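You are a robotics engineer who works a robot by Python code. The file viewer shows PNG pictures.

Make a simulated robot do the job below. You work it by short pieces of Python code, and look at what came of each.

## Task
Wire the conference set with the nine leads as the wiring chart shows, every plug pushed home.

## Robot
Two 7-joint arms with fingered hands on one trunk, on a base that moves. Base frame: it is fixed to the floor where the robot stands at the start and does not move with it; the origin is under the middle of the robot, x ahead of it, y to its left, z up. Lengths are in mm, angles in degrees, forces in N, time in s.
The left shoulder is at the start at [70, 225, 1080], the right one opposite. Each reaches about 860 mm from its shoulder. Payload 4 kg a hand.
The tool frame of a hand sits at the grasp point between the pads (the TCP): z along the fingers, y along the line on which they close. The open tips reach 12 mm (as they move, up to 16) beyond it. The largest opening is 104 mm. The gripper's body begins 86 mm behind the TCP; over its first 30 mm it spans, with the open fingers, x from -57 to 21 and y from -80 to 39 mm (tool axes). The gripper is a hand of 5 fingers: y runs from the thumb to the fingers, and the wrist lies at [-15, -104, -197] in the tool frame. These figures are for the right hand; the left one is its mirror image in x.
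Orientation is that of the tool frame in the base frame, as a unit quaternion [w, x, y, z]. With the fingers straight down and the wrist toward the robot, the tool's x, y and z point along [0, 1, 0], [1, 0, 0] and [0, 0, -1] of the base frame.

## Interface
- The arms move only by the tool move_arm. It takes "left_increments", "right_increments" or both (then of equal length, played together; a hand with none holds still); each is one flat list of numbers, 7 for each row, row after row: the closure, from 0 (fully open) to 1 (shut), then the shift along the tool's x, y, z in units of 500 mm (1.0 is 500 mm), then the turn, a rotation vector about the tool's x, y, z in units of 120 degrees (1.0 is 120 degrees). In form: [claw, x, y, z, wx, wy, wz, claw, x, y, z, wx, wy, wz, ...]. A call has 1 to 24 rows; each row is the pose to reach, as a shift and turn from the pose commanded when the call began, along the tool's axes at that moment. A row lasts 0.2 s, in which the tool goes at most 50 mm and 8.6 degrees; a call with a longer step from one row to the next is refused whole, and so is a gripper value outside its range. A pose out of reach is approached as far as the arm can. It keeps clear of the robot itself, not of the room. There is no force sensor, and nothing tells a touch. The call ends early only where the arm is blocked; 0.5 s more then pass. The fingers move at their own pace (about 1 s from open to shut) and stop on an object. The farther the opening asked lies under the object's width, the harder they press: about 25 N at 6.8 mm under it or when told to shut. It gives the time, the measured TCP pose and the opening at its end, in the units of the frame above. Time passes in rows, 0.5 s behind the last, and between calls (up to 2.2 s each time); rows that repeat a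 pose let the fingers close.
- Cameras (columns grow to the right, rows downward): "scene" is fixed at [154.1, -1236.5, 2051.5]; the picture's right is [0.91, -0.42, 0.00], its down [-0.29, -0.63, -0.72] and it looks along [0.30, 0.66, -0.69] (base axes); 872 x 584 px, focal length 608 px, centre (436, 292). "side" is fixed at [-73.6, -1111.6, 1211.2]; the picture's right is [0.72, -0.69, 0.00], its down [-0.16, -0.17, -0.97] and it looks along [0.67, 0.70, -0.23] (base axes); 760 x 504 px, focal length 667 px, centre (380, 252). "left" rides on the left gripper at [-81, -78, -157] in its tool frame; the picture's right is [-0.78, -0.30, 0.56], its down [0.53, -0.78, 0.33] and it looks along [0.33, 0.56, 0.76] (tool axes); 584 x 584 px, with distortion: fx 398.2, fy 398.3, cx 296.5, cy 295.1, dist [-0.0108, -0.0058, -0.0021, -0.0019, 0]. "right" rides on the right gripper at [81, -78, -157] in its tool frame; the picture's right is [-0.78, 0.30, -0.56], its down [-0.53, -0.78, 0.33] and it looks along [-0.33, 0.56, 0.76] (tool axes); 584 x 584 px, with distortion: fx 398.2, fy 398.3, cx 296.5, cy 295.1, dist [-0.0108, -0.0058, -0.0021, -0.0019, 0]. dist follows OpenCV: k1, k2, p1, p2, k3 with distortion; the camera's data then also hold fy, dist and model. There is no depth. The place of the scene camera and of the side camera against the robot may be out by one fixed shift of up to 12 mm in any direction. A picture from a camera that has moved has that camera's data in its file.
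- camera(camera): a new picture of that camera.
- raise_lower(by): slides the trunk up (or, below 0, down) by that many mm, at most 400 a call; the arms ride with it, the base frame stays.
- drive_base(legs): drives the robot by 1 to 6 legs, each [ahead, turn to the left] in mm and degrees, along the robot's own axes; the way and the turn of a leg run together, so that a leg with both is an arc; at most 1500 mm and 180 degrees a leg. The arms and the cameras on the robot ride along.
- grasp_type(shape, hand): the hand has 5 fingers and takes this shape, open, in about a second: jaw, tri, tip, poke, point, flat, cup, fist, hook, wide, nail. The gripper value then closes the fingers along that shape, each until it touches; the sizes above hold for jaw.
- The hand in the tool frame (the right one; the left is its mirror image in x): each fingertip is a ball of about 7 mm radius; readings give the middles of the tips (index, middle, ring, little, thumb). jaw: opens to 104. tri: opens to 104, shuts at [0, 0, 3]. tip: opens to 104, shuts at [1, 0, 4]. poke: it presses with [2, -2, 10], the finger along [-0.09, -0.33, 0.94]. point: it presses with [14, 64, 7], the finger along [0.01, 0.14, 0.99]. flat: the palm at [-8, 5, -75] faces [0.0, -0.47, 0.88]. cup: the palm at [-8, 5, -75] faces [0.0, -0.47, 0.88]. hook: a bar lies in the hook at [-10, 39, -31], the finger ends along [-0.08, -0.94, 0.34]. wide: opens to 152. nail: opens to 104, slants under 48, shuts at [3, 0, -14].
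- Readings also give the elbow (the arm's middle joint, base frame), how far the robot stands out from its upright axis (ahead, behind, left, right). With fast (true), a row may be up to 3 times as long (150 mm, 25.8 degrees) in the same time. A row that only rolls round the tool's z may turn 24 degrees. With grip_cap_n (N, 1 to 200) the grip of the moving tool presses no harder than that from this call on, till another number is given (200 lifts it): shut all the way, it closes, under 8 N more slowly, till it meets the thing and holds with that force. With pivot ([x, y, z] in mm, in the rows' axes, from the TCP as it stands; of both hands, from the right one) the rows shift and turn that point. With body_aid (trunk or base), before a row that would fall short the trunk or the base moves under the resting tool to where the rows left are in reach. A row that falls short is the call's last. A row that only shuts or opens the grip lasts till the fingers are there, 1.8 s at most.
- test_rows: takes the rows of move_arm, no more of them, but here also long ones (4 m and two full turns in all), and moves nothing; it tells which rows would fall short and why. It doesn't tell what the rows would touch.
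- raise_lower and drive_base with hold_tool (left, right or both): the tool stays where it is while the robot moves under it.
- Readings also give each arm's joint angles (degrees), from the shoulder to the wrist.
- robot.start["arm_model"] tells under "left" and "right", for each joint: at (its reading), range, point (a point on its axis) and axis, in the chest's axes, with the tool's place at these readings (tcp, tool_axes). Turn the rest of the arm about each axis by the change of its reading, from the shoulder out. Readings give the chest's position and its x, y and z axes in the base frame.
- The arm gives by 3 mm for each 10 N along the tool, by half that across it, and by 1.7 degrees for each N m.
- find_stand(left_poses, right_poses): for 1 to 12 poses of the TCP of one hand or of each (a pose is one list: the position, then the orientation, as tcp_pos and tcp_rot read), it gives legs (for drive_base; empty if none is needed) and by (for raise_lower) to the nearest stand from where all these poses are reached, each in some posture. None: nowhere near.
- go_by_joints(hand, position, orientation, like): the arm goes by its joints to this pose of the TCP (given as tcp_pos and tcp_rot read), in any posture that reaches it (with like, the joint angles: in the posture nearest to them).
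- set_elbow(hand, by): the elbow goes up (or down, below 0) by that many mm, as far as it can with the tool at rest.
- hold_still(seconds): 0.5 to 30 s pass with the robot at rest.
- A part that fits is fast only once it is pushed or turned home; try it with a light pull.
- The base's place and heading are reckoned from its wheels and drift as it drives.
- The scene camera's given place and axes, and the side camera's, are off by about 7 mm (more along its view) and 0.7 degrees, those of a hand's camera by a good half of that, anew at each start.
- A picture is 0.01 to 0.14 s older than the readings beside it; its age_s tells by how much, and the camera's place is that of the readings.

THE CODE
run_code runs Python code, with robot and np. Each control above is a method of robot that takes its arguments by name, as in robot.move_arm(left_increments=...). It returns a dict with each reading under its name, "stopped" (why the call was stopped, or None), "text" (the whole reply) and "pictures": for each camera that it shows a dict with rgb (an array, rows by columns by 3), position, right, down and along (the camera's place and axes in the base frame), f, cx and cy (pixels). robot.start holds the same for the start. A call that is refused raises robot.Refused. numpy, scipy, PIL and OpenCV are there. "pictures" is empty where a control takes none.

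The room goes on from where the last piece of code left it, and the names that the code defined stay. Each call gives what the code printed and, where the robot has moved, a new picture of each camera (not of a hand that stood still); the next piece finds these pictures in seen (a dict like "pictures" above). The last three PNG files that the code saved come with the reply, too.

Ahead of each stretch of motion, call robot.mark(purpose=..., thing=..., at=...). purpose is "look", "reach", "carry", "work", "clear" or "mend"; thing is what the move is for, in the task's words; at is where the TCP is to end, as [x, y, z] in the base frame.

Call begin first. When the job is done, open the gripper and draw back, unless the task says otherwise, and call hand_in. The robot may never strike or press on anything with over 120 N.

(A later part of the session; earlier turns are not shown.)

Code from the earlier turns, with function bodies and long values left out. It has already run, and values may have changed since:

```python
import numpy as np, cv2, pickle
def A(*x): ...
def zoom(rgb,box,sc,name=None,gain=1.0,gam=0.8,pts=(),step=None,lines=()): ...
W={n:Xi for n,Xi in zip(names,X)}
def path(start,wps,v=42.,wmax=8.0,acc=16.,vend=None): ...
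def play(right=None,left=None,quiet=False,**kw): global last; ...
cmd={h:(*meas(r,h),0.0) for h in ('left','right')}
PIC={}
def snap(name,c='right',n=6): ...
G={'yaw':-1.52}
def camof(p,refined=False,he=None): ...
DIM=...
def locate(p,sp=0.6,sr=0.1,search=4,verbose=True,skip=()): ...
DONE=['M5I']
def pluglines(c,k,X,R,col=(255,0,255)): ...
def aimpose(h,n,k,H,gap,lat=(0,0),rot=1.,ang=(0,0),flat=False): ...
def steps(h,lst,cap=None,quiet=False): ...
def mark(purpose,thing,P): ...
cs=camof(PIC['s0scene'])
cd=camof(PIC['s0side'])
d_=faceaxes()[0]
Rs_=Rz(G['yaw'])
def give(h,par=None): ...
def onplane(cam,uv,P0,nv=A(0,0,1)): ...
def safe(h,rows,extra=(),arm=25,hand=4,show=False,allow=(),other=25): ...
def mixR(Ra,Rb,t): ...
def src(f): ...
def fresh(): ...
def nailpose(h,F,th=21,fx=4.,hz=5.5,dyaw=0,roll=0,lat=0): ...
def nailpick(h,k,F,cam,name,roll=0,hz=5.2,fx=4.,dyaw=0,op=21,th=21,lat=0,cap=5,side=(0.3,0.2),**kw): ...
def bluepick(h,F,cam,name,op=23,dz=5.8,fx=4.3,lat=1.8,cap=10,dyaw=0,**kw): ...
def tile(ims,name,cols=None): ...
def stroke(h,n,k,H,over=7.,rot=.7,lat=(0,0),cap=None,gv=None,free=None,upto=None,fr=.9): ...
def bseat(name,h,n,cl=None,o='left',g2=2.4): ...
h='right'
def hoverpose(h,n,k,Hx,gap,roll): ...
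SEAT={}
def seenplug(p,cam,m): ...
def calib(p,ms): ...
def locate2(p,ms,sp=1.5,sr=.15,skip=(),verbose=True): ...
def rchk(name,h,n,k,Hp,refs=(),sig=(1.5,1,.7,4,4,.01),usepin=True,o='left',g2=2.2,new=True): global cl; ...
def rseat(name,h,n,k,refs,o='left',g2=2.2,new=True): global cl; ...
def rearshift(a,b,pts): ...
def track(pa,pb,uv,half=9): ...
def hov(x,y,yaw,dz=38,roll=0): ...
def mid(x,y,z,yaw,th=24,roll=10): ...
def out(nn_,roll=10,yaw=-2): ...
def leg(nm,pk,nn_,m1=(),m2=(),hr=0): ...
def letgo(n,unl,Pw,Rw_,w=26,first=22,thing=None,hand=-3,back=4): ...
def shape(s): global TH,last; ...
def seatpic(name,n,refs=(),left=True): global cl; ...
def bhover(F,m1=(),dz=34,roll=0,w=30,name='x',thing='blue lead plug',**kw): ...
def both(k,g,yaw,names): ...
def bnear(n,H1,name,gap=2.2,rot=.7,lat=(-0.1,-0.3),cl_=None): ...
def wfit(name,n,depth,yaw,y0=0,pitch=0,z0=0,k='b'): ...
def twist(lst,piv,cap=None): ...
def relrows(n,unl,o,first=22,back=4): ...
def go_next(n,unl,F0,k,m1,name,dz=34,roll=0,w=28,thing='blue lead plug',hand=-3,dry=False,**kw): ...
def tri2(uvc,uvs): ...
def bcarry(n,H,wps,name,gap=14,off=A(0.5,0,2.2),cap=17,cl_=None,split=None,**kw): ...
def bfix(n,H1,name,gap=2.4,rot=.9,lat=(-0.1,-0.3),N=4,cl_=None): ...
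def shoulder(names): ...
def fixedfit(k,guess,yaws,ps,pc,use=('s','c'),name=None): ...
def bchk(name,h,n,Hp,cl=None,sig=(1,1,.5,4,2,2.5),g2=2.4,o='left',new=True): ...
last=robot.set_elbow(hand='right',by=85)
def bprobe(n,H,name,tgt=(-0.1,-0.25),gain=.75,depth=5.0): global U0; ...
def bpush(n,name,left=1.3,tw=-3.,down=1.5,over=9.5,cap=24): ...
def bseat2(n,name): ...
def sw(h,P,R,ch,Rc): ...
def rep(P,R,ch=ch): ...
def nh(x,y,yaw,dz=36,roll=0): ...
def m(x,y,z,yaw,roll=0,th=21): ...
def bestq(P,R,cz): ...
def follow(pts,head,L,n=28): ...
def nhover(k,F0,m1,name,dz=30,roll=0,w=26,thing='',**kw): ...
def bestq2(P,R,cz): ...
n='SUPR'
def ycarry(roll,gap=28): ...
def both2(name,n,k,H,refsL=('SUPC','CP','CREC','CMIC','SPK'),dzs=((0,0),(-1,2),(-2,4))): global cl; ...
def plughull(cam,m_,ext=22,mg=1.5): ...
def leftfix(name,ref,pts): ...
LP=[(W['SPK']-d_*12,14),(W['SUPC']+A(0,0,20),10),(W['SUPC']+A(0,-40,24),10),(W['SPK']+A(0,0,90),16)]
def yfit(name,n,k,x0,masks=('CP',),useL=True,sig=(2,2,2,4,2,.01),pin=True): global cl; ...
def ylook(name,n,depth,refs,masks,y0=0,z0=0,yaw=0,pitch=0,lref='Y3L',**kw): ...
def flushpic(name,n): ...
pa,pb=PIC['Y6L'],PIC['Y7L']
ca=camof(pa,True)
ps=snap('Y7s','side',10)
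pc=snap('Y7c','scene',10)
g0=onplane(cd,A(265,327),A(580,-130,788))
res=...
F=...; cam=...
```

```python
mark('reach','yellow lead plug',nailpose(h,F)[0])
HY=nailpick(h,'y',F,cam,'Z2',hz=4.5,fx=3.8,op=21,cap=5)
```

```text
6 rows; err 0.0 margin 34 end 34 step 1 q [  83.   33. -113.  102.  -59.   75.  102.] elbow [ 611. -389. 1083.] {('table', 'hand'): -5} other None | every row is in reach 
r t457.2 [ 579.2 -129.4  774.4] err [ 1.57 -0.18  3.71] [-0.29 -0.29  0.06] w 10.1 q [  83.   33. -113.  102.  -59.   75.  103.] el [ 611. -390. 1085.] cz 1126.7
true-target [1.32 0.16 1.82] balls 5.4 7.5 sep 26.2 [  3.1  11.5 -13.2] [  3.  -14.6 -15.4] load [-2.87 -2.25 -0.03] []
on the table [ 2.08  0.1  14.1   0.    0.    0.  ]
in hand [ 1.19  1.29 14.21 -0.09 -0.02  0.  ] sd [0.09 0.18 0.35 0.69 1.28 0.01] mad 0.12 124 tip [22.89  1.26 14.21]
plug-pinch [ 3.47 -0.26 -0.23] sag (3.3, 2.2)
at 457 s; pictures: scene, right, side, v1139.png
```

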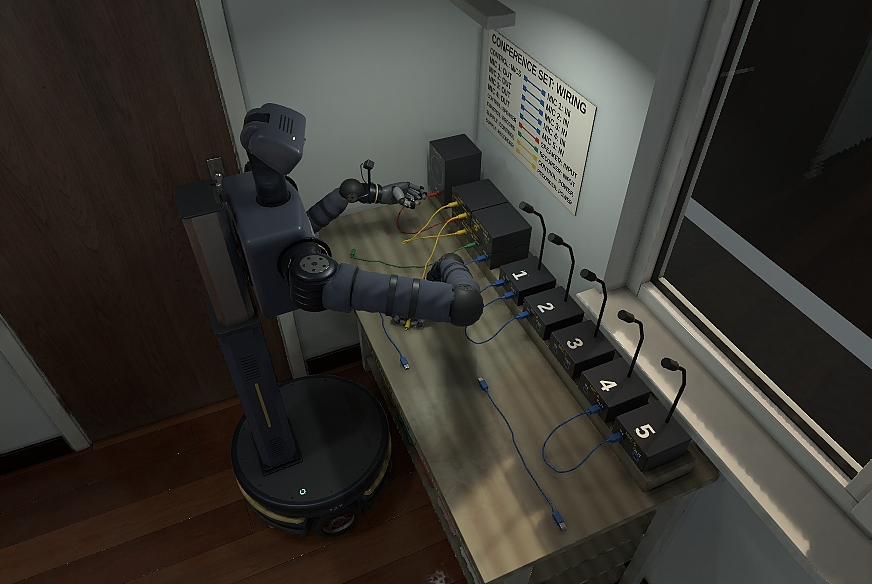

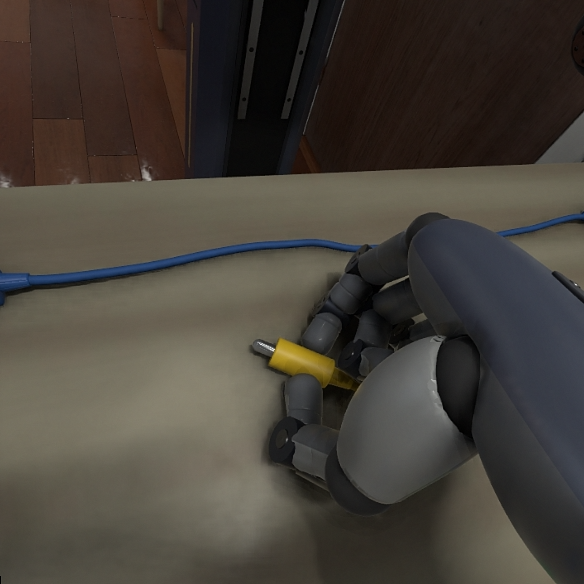

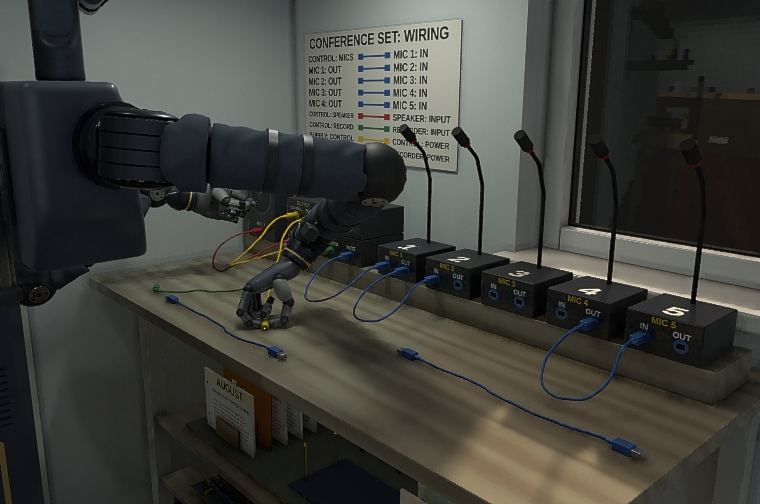

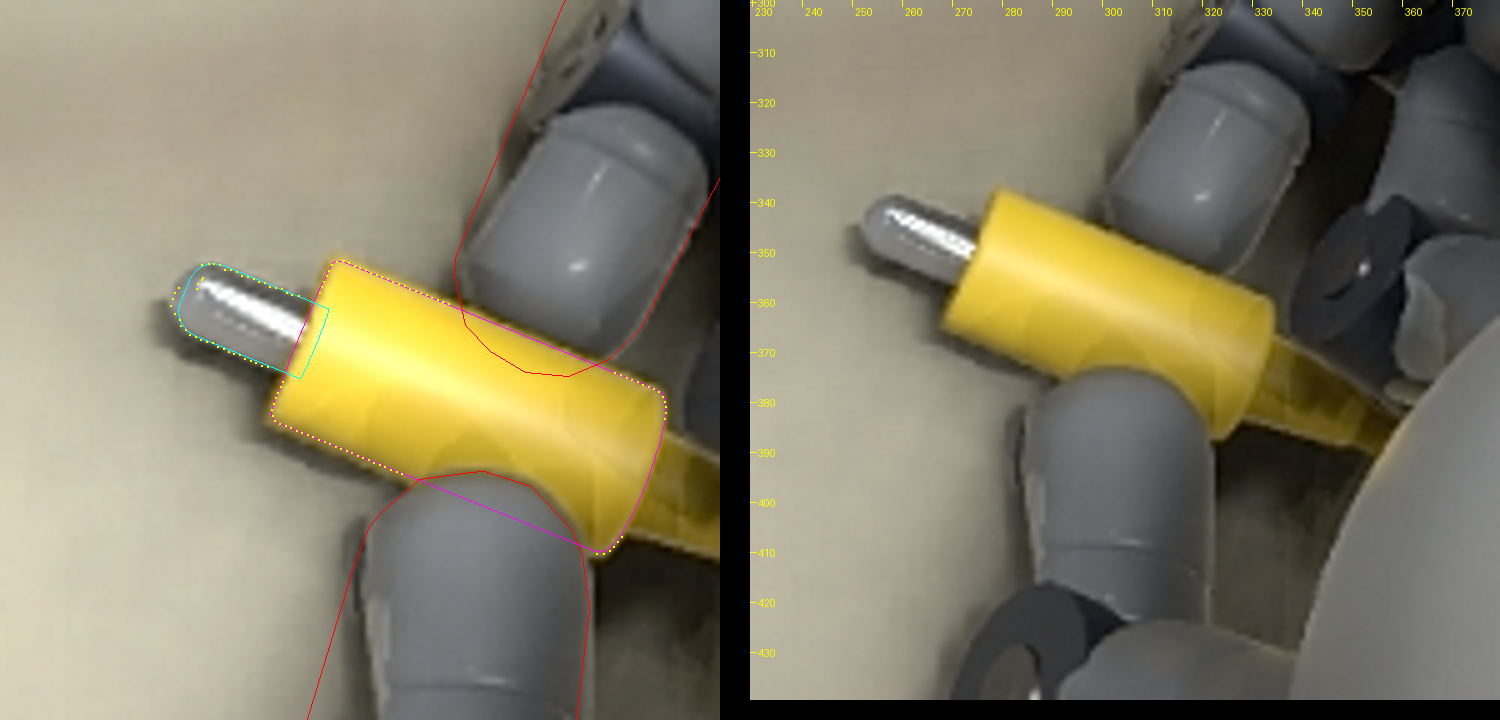

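```python
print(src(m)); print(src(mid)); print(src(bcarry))
n='RECP'
P,R,c=cmd[h]; print(P,c)
Ph,Rh=hoverpose(h,n,'y',HY['x'],28,20); Ph=Ph-A(.5,0,2); print(Ph)
w0=[(P+A(0.5,1,5),R,1.),(P+A(2,4,13),R,1.)]
body=path(w0[-1],[(P+A(14,16,45),mixR(R,m(680,-90,890,-60,12)[1],.15),1.)]+[(*m(680,-90,890,-60,12),1.),(Ph,Rh,1.)],v=36,acc=10)
rowsC=w0+body
print(safe(h,rowsC,allow=('table',)))
for r_ in rowsC: print(np.round(r_[0]),end=' ')
```

```text
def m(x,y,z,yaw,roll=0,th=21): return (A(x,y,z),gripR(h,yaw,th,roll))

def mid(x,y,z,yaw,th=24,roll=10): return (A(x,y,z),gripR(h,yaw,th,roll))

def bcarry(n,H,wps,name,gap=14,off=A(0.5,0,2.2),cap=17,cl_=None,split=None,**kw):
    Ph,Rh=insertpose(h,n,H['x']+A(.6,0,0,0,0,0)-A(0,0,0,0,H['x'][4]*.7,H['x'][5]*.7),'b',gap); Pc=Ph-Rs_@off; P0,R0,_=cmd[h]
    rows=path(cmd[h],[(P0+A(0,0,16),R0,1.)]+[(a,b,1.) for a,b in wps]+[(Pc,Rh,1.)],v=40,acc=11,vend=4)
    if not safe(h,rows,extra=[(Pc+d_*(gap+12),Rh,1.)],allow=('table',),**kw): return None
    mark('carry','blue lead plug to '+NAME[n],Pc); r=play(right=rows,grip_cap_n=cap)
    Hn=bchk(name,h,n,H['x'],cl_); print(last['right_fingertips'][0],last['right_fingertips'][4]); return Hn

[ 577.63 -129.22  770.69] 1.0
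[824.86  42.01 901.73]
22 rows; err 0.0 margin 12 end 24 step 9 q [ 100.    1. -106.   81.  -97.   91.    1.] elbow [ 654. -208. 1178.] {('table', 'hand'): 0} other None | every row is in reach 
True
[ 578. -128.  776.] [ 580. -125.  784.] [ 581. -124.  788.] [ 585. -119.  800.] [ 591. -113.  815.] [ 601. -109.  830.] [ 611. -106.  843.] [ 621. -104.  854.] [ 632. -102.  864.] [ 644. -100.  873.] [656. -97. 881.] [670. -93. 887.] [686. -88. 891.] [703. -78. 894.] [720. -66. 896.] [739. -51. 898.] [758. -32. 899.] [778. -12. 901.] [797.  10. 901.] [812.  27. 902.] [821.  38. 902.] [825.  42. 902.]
at 457 s; pictures: scene, side
```

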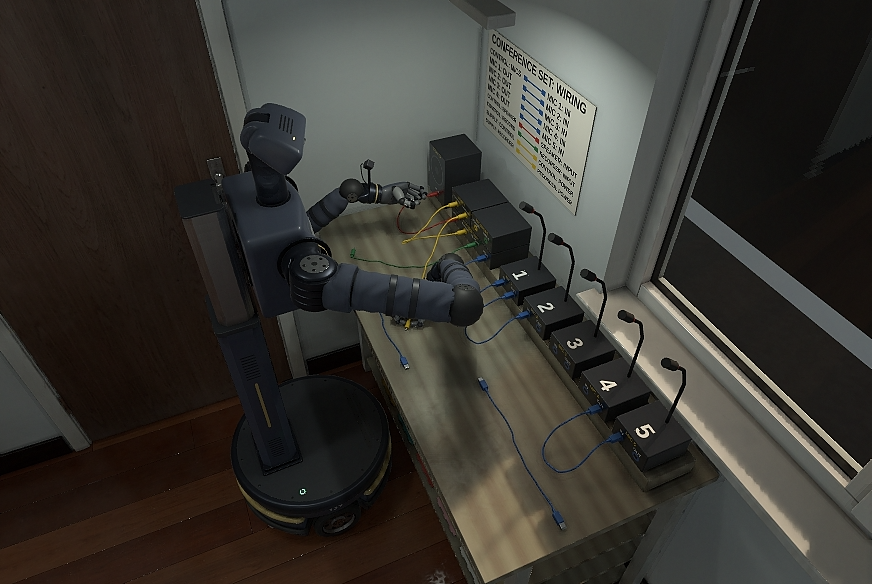

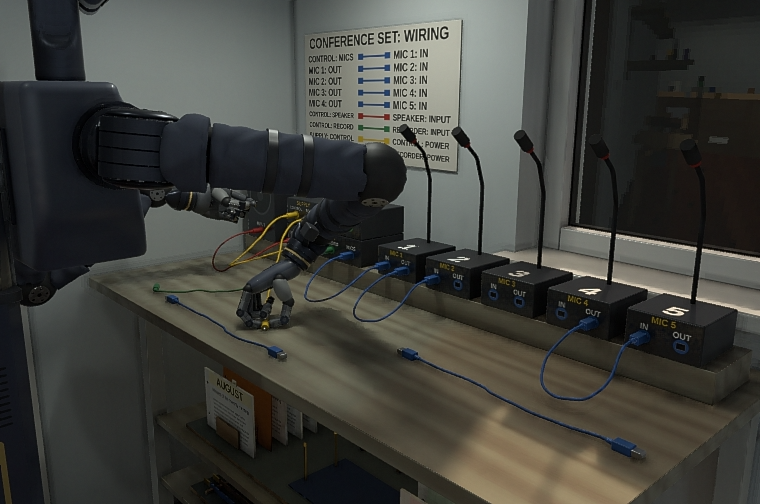

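```python
mark('carry','yellow lead plug to RECORDER POWER',Ph)
r=play(right=rowsC,grip_cap_n=10)
print(last['right_fingertips'][0],last['right_fingertips'][4])
refsP=['CREC','CMIC','CP','SUPC','SUPR']
HZ3=rchk('Z3',h,n,'y',HY['x'],refs=[x for x in refsP if x in SEAT])
print(list(SEAT))
```

```text
r t462.0 [825.5  43.3 903.5] err [0.64 1.29 1.77] [-0.19 -0.11  0.14] w 6.4 q [ 101.   -0. -108.   80.  -96.   90.    1.] el [ 652. -205. 1186.] cz 1128.5
[4.3, 8.6, -12.6] [4.5, -13.4, -15.3]
  fix [ 1.32 -1.32  0.08  0.07  0.04 -0.  ] {'RECP': [0.0, 0.0], '*CREC': [0.0, 0.0], '*CMIC': [0.0, -0.1], '*CP': [-0.0, -0.0]}
in hand [ 1.94  2.2  14.03 -0.19  1.07  0.  ] sd [0.13 0.26 0.52 0.69 1.29 0.01] mad 0.09 125 tip [23.64  2.12 14.44]
  true-cmd [-0.02  0.95  0.92] load [-2.3   0.05 -0.03] sep 22.2 plug-pinch [ 2.83 -0.2  -0.57] 
  TIP RECP [-27.73   1.81  -0.61] ang [-0.21  0.87 19.88]
['CP', 'SUPC', 'CREC', 'CMIC', 'CSPK']
at 462 s; pictures: scene, right, side, v1140.png
```

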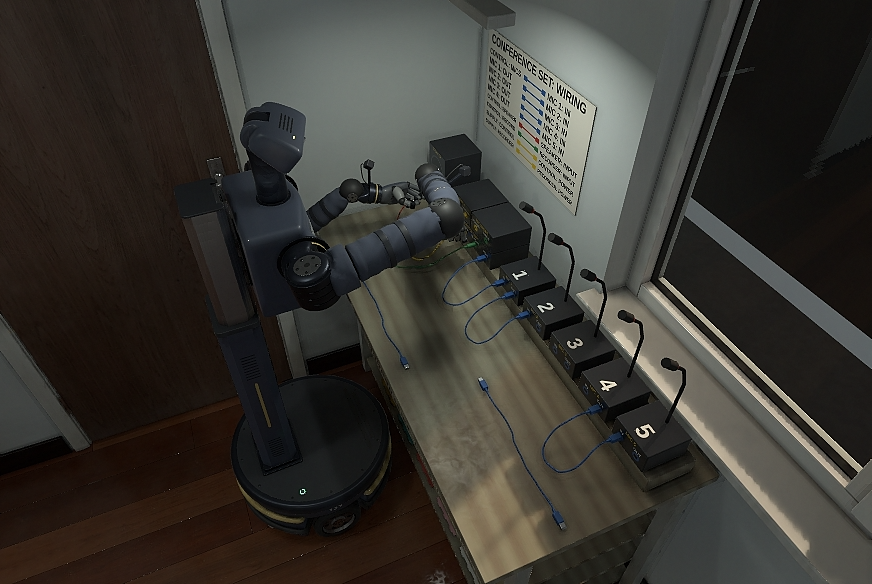

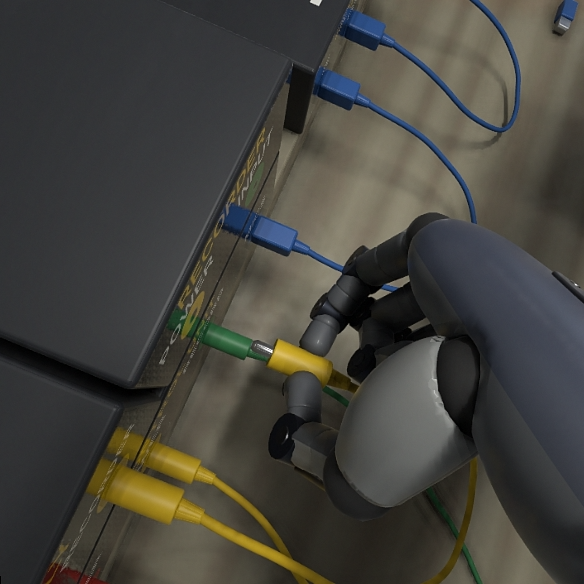

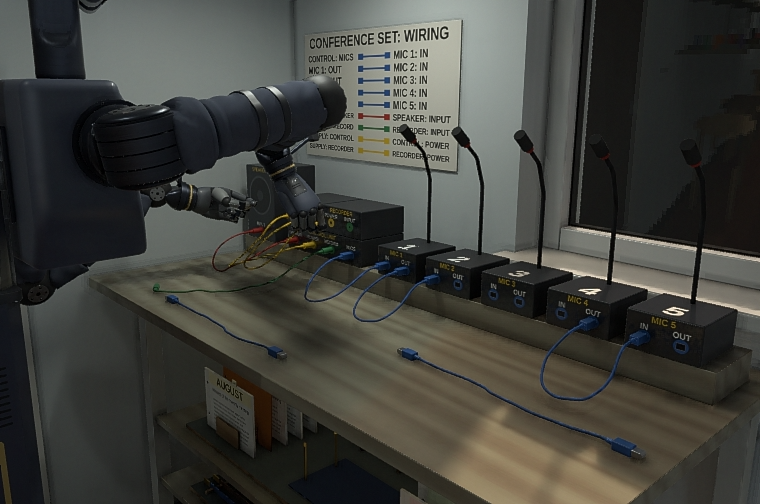

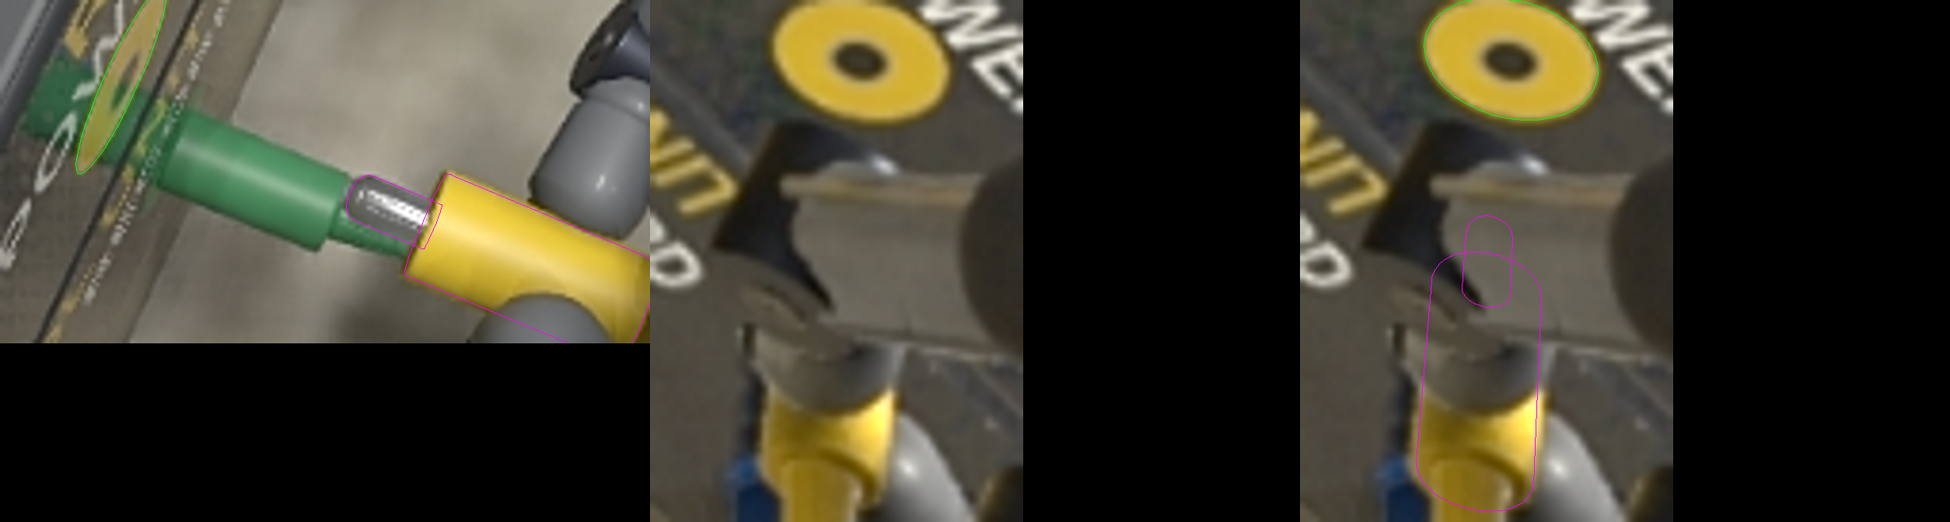

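```python
B3=both2('Z3',n,'y',HZ3)
print(last['left_tcp_pos'] if 'left_tcp_pos' in last else [k for k in last.keys()])
tile([PIC['Z3L']['rgb']] if False else [zoom(PIC['Z3L']['rgb'],(0,0,584,584),1.5,None,1.5)],fresh())
```

```text
fix [ 0.16  0.24  0.37  0.08  0.12 -0.02] {'*SUPC': [-0.3, 0.3], '*CP': [0.5, -0.3], '*CREC': [0.1, -0.4], '*CMIC': [-0.1, 0.4], '*SPK': [-0.2, -0.2]}
   (array([-28.03,   1.72,  -0.62]), array([-0.42,  1.05,  0.  ])) centre [-49.72   1.87  -1.01] sd [0.09 0.07 0.33 0.4  1.83] mad 0.10
   (array([-28.05,   1.73,  -0.65]), array([-0.34,  2.13,  0.  ])) centre [-49.74   1.85  -1.45] sd [0.1  0.07 0.36 0.41 1.95] mad 0.10
   (array([-28.12,   1.81,   0.32]), array([-0.22,  4.2 , -0.  ])) centre [-49.76   1.9   -1.27] sd [0.1  0.07 0.36 0.42 2.07] mad 0.09
[772.4, 181.2, 947.0]
at 462 s; pictures: v1141.png, v1142.png
```

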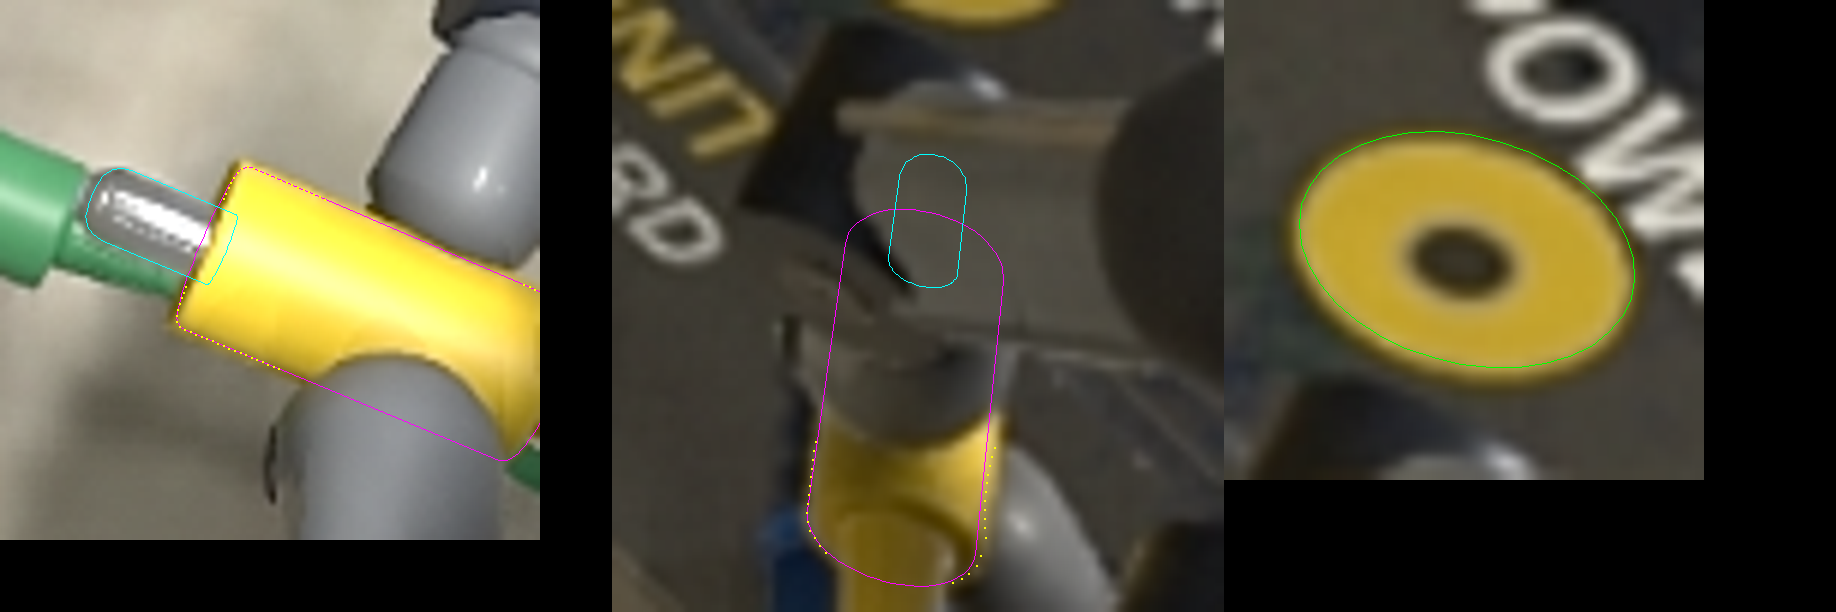

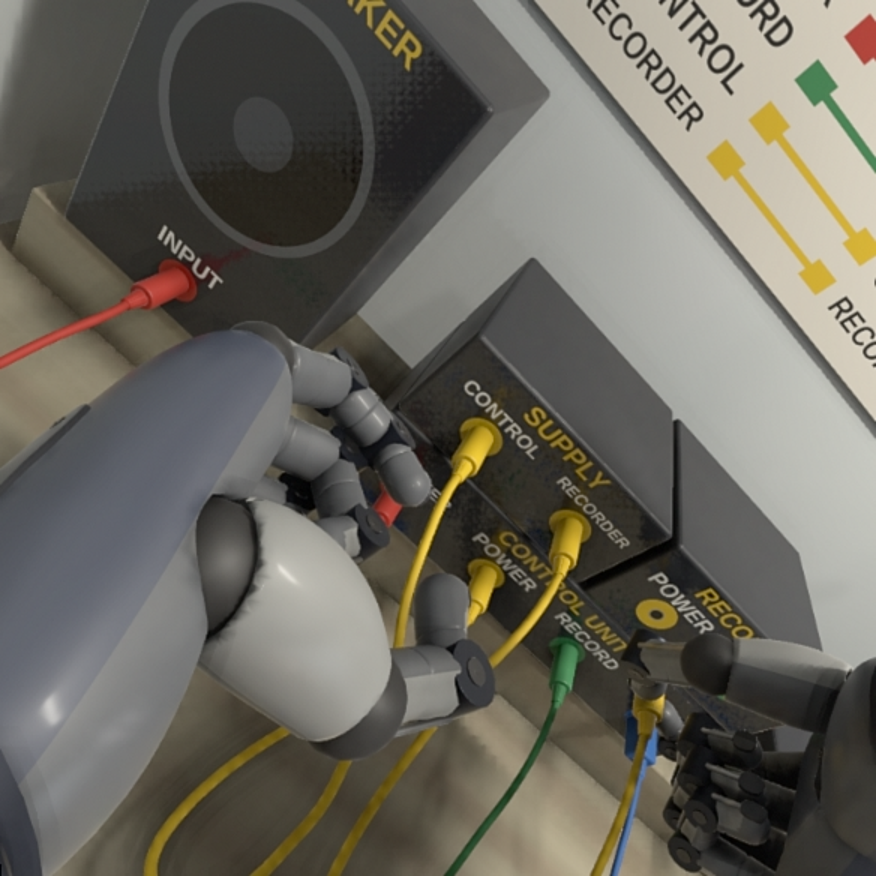

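```python
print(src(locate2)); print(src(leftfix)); print(LP)
pL=PIC['Z3L']; cl=locate(pL,1.5,.15,skip=list(DONE),verbose=True)
u=cl.proj(W[n]); print(pL['rings'].keys())
Fx=yfit('Z3',n,'y',np.r_[HZ3['Xw'],G['yaw'],1,0],masks=(),sig=(2,2,2,4,3,.01))
```

```text
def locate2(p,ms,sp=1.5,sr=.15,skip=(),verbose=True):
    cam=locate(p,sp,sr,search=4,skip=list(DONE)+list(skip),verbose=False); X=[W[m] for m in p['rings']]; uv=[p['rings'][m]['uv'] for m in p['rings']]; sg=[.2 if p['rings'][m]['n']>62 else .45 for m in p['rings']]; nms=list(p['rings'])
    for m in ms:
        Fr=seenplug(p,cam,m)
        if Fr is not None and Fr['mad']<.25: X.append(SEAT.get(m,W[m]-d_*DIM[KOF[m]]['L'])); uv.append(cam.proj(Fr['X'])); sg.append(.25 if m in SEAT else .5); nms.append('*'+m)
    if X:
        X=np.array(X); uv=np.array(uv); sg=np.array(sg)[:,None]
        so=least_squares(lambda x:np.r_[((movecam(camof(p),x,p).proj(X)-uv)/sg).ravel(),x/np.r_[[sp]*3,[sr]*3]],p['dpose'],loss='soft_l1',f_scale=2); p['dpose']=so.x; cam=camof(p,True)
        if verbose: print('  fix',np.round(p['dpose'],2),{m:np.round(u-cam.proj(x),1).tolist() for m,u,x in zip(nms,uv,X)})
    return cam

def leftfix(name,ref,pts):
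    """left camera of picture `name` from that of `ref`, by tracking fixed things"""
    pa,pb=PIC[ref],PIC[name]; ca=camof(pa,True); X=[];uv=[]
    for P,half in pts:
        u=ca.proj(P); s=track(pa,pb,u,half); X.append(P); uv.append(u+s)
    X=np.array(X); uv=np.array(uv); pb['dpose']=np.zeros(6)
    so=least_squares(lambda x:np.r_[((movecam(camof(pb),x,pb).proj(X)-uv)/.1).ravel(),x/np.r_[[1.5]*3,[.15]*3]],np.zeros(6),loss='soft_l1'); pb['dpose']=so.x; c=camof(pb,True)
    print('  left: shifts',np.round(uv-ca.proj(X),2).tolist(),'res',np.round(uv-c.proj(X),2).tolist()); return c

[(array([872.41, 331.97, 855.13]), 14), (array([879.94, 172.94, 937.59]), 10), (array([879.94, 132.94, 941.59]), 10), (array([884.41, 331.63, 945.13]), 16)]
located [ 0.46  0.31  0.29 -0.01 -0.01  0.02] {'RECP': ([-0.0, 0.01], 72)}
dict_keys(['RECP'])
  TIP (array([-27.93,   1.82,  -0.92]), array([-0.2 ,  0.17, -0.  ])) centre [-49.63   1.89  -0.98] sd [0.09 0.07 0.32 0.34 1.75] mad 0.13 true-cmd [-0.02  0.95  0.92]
at 462 s; pictures: v1143.png
```

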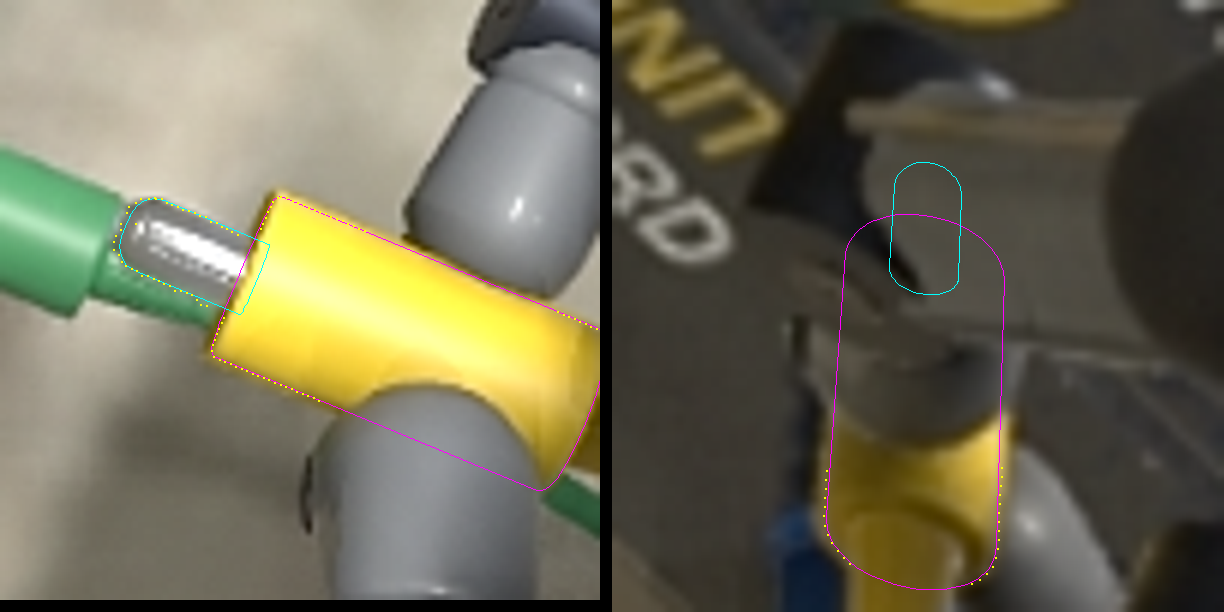

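```python
calib(PIC['Z3'],['CREC','CMIC','CP','SUPR','M1I'])
Pc,Rc,_=aimpose(h,n,'y',Fx,8,rot=0.)
print(Rs_.T@(Pc-cmd[h][0]))
rows=path(cmd[h],[(Pc,Rc,1.)],v=12,acc=6,vend=3)
if safe(h,rows,extra=[(Pc+d_*18,Rc,1.)]):
    mark('carry','yellow lead plug to RECORDER POWER',Pc)
    play(right=rows,grip_cap_n=19)
    LP2=LP+[(W['SUPR']+Rs_@A(0,0,22),10)]
    refsP=['CMIC','CP','SUPR','M1I']
    F4=ylook('Z4',n,-8,refsP,('CREC',),pitch=2,lref='Z3L')
```

```text
seat CREC [-0.08 -0.03  0.  ] mad 0.03
  seat CMIC [-0.36  0.13  0.  ] mad 0.03
  seat CP [-0.06  0.12  0.  ] mad 0.10
  seat SUPR [-0.02 -0.21  0.  ] mad 0.21
  seat M1I [-0.59  0.95 -0.  ] mad 0.14
[19.93 -1.82  0.92]
5 rows; err 0.0 margin 22 end 22 step 5 q [ 100.   -0. -108.   77.  -96.   89.   -2.] elbow [ 655. -203. 1181.] {('stack', 'hand'): 8} other None | every row is in reach 
r t463.3 [845.5  38.9 904.1] err [ 0.77 -0.72  1.45] [-0.19 -0.11  0.14] w 6.3 q [ 100.   -1. -108.   76.  -96.   89.   -3.] el [ 652. -204. 1183.] cz 1128.5
  left: shifts [[0.14, 0.06], [0.17, 0.09], [0.19, 0.08], [0.28, 0.11]] res [[-0.02, -0.01], [-0.02, -0.0], [0.02, -0.0], [0.01, 0.01]]
  fix [ 0.19  0.66 -1.2   0.06  0.09 -0.12] {'*CMIC': [-0.0, -0.0], '*CP': [-0.0, -0.1], '*SUPR': [0.1, 0.1], '*M1I': [-0.0, -0.0]}
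  load [-3.45  0.05 -0.03] [4.3, 8.6, -12.6] [3.0, -11.7, -15.4] cmd [-31.46   1.81 -14.88]
  TIP (array([-8.86, -0.07,  0.3 ]), array([0.14, 2.  , 0.  ])) centre [-30.54  -0.13  -0.46] sd [0.14 0.1  0.39 0.43 1.84] mad 0.09 true-cmd [-0.33  0.6   0.4 ]
at 463 s; pictures: scene, right, side, v1144.png
```

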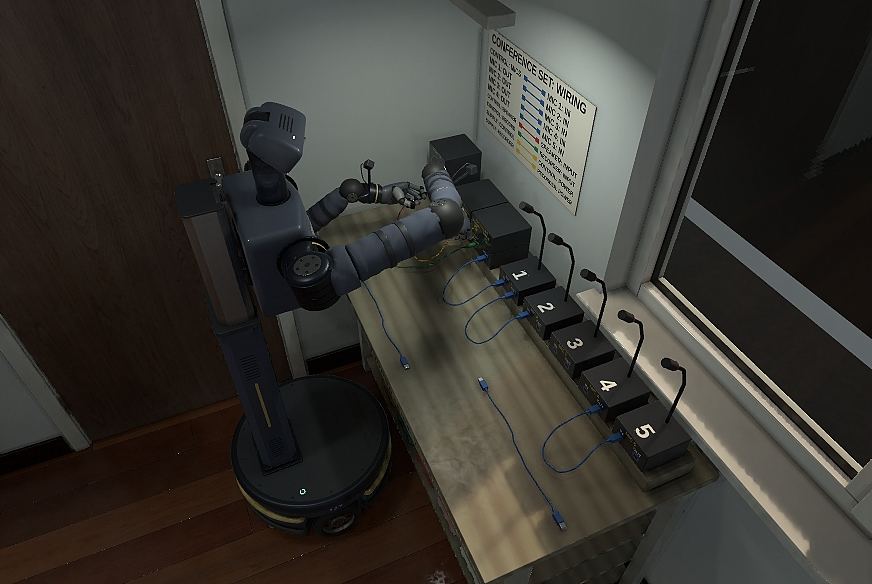

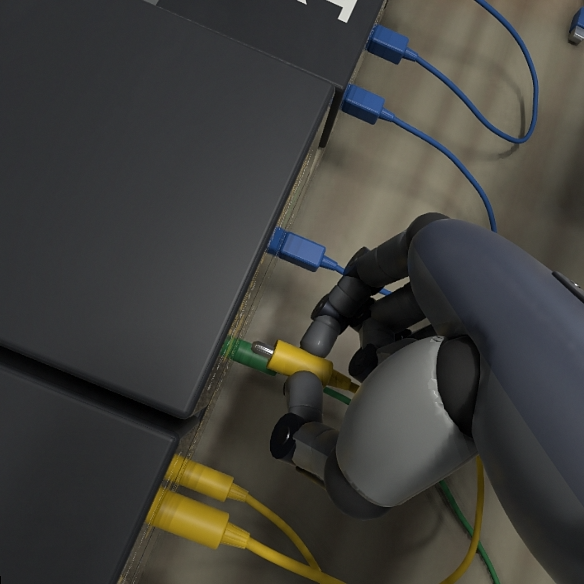

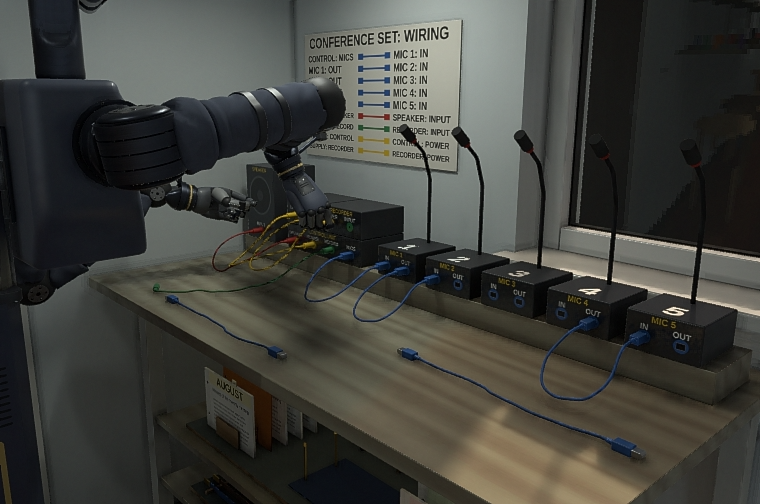

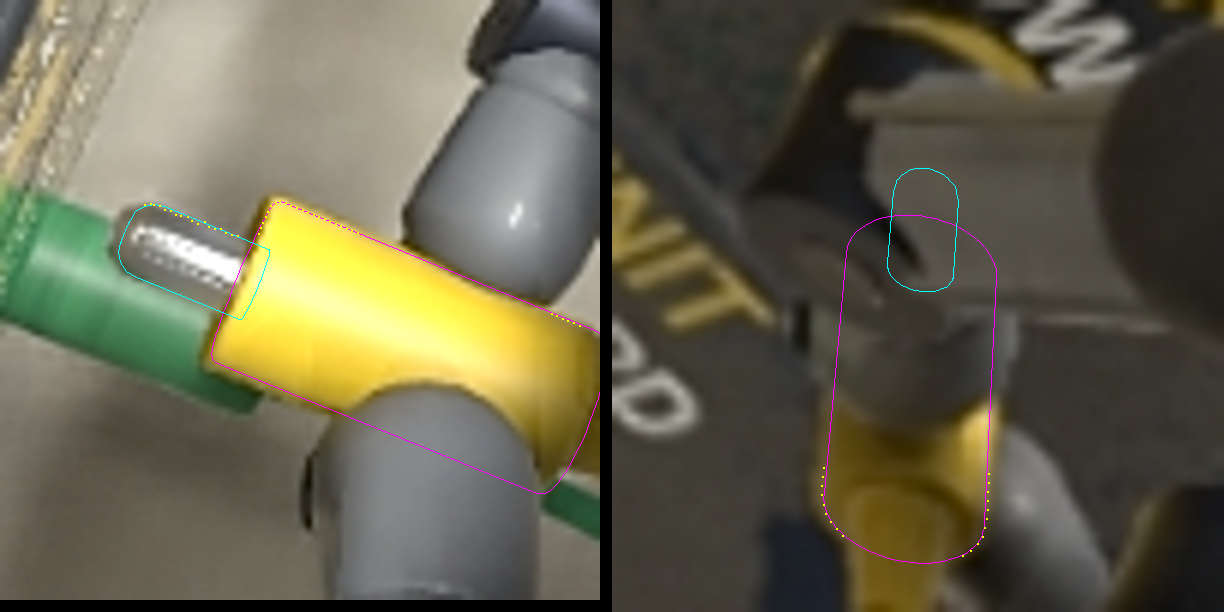

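```python
mark('work','yellow lead plug into RECORDER POWER',cmd[h][0]+d_*12)
steps(h,[(4,0,0),(7.5,0,0),(10.2,0,0),(12,0,0)],cap=19)
F5=ylook('Z5',n,3.4,refsP,('CREC',),pitch=2,lref='Z3L')
```

```text
r t464.7 [856.3  39.1 904.4] err [-0.43 -0.18  1.75] [-0.19 -0.11  0.14] w 6.0 q [ 100.   -1. -108.   73.  -96.   89.   -5.] el [ 654. -200. 1179.] cz 1128.0
  left: shifts [[0.15, 0.02], [-0.26, -0.19], [-0.33, -0.24], [-0.14, 0.09]] res [[0.03, 0.03], [0.02, 0.02], [-0.03, 0.0], [-0.02, -0.04]]
  fix [-1.25  0.58 -1.15  0.07  0.11  0.02] {'*CMIC': [-0.1, -0.0], '*CP': [-0.1, -0.1], '*SUPR': [0.1, 0.1], '*M1I': [0.1, 0.0]}
  load [-1.73 -3.39 -0.03] [4.3, 8.6, -12.6] [3.0, -11.7, -15.4] cmd [-19.46   1.81 -14.88]
  TIP (array([ 2.59,  0.15, -0.5 ]), array([ 2.27,  2.19, -0.  ])) centre [-19.08  -0.71  -1.33] sd [0.2  0.19 0.44 0.92 1.91] mad 0.12 true-cmd [-1.96  0.27  0.34]
at 465 s; pictures: scene, right, side, v1145.png
```

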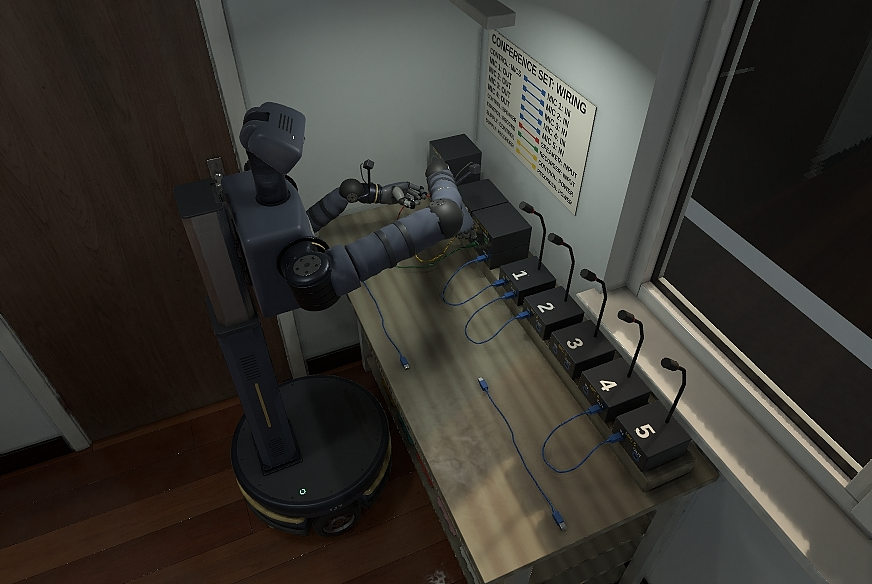

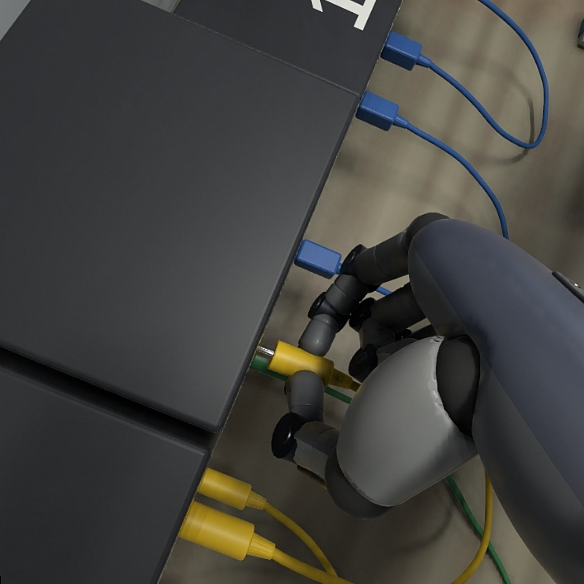

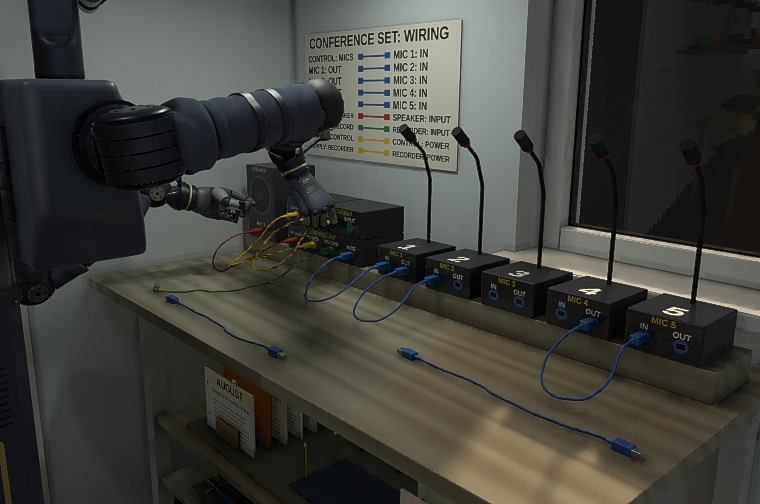

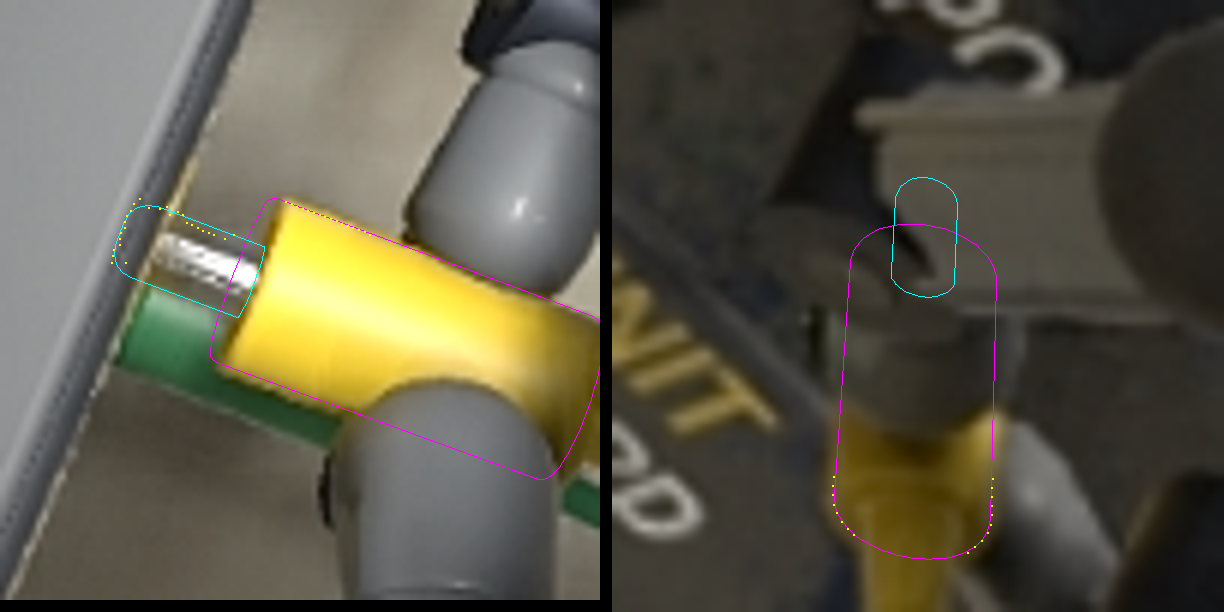

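```python
F5=yfit('Z5',n,'y',np.r_[W[n]+Rs_@A(-20.2,-.5,-.5),G['yaw']+2,2,0],masks=(),pin=False)
F4b=yfit('Z4',n,'y',np.r_[W[n]+Rs_@A(-30.3,-.1,-.5),G['yaw'],2,0],masks=(),pin=False)
bx=(240,325,345,400)
tile([zoom(PIC[k_]['rgb'],bx,8,None,1.5,step=10) for k_ in ('Z4','Z5')],fresh())
print(DIM['y']); print(give(h)[:2])
```

```text
TIP (array([ 1.21, -0.06,  0.  ]), array([ 1.03,  2.08, -0.  ])) centre [-20.48  -0.44  -0.79] sd [0.1  0.14 0.36 0.77 1.67] mad 0.08 true-cmd [-1.96  0.27  0.34]
  TIP (array([-8.86, -0.11,  0.39]), array([-0.05,  2.07,  0.  ])) centre [-30.55  -0.09  -0.39] sd [0.11 0.08 0.36 0.44 1.7 ] mad 0.08 true-cmd [-12.33   0.6    0.4 ]
{'L': 12.8, 'w': 6.08, 'h': 6.08, 'r': 0.6, 'pl': 8.9, 'pw': 2.65, 'pr': 1.8}
(array([-1.  ,  0.26, -0.1 ]), np.float64(0.2784711761147043))
at 465 s; pictures: v1146.png, v1147.png, v1148.png
```

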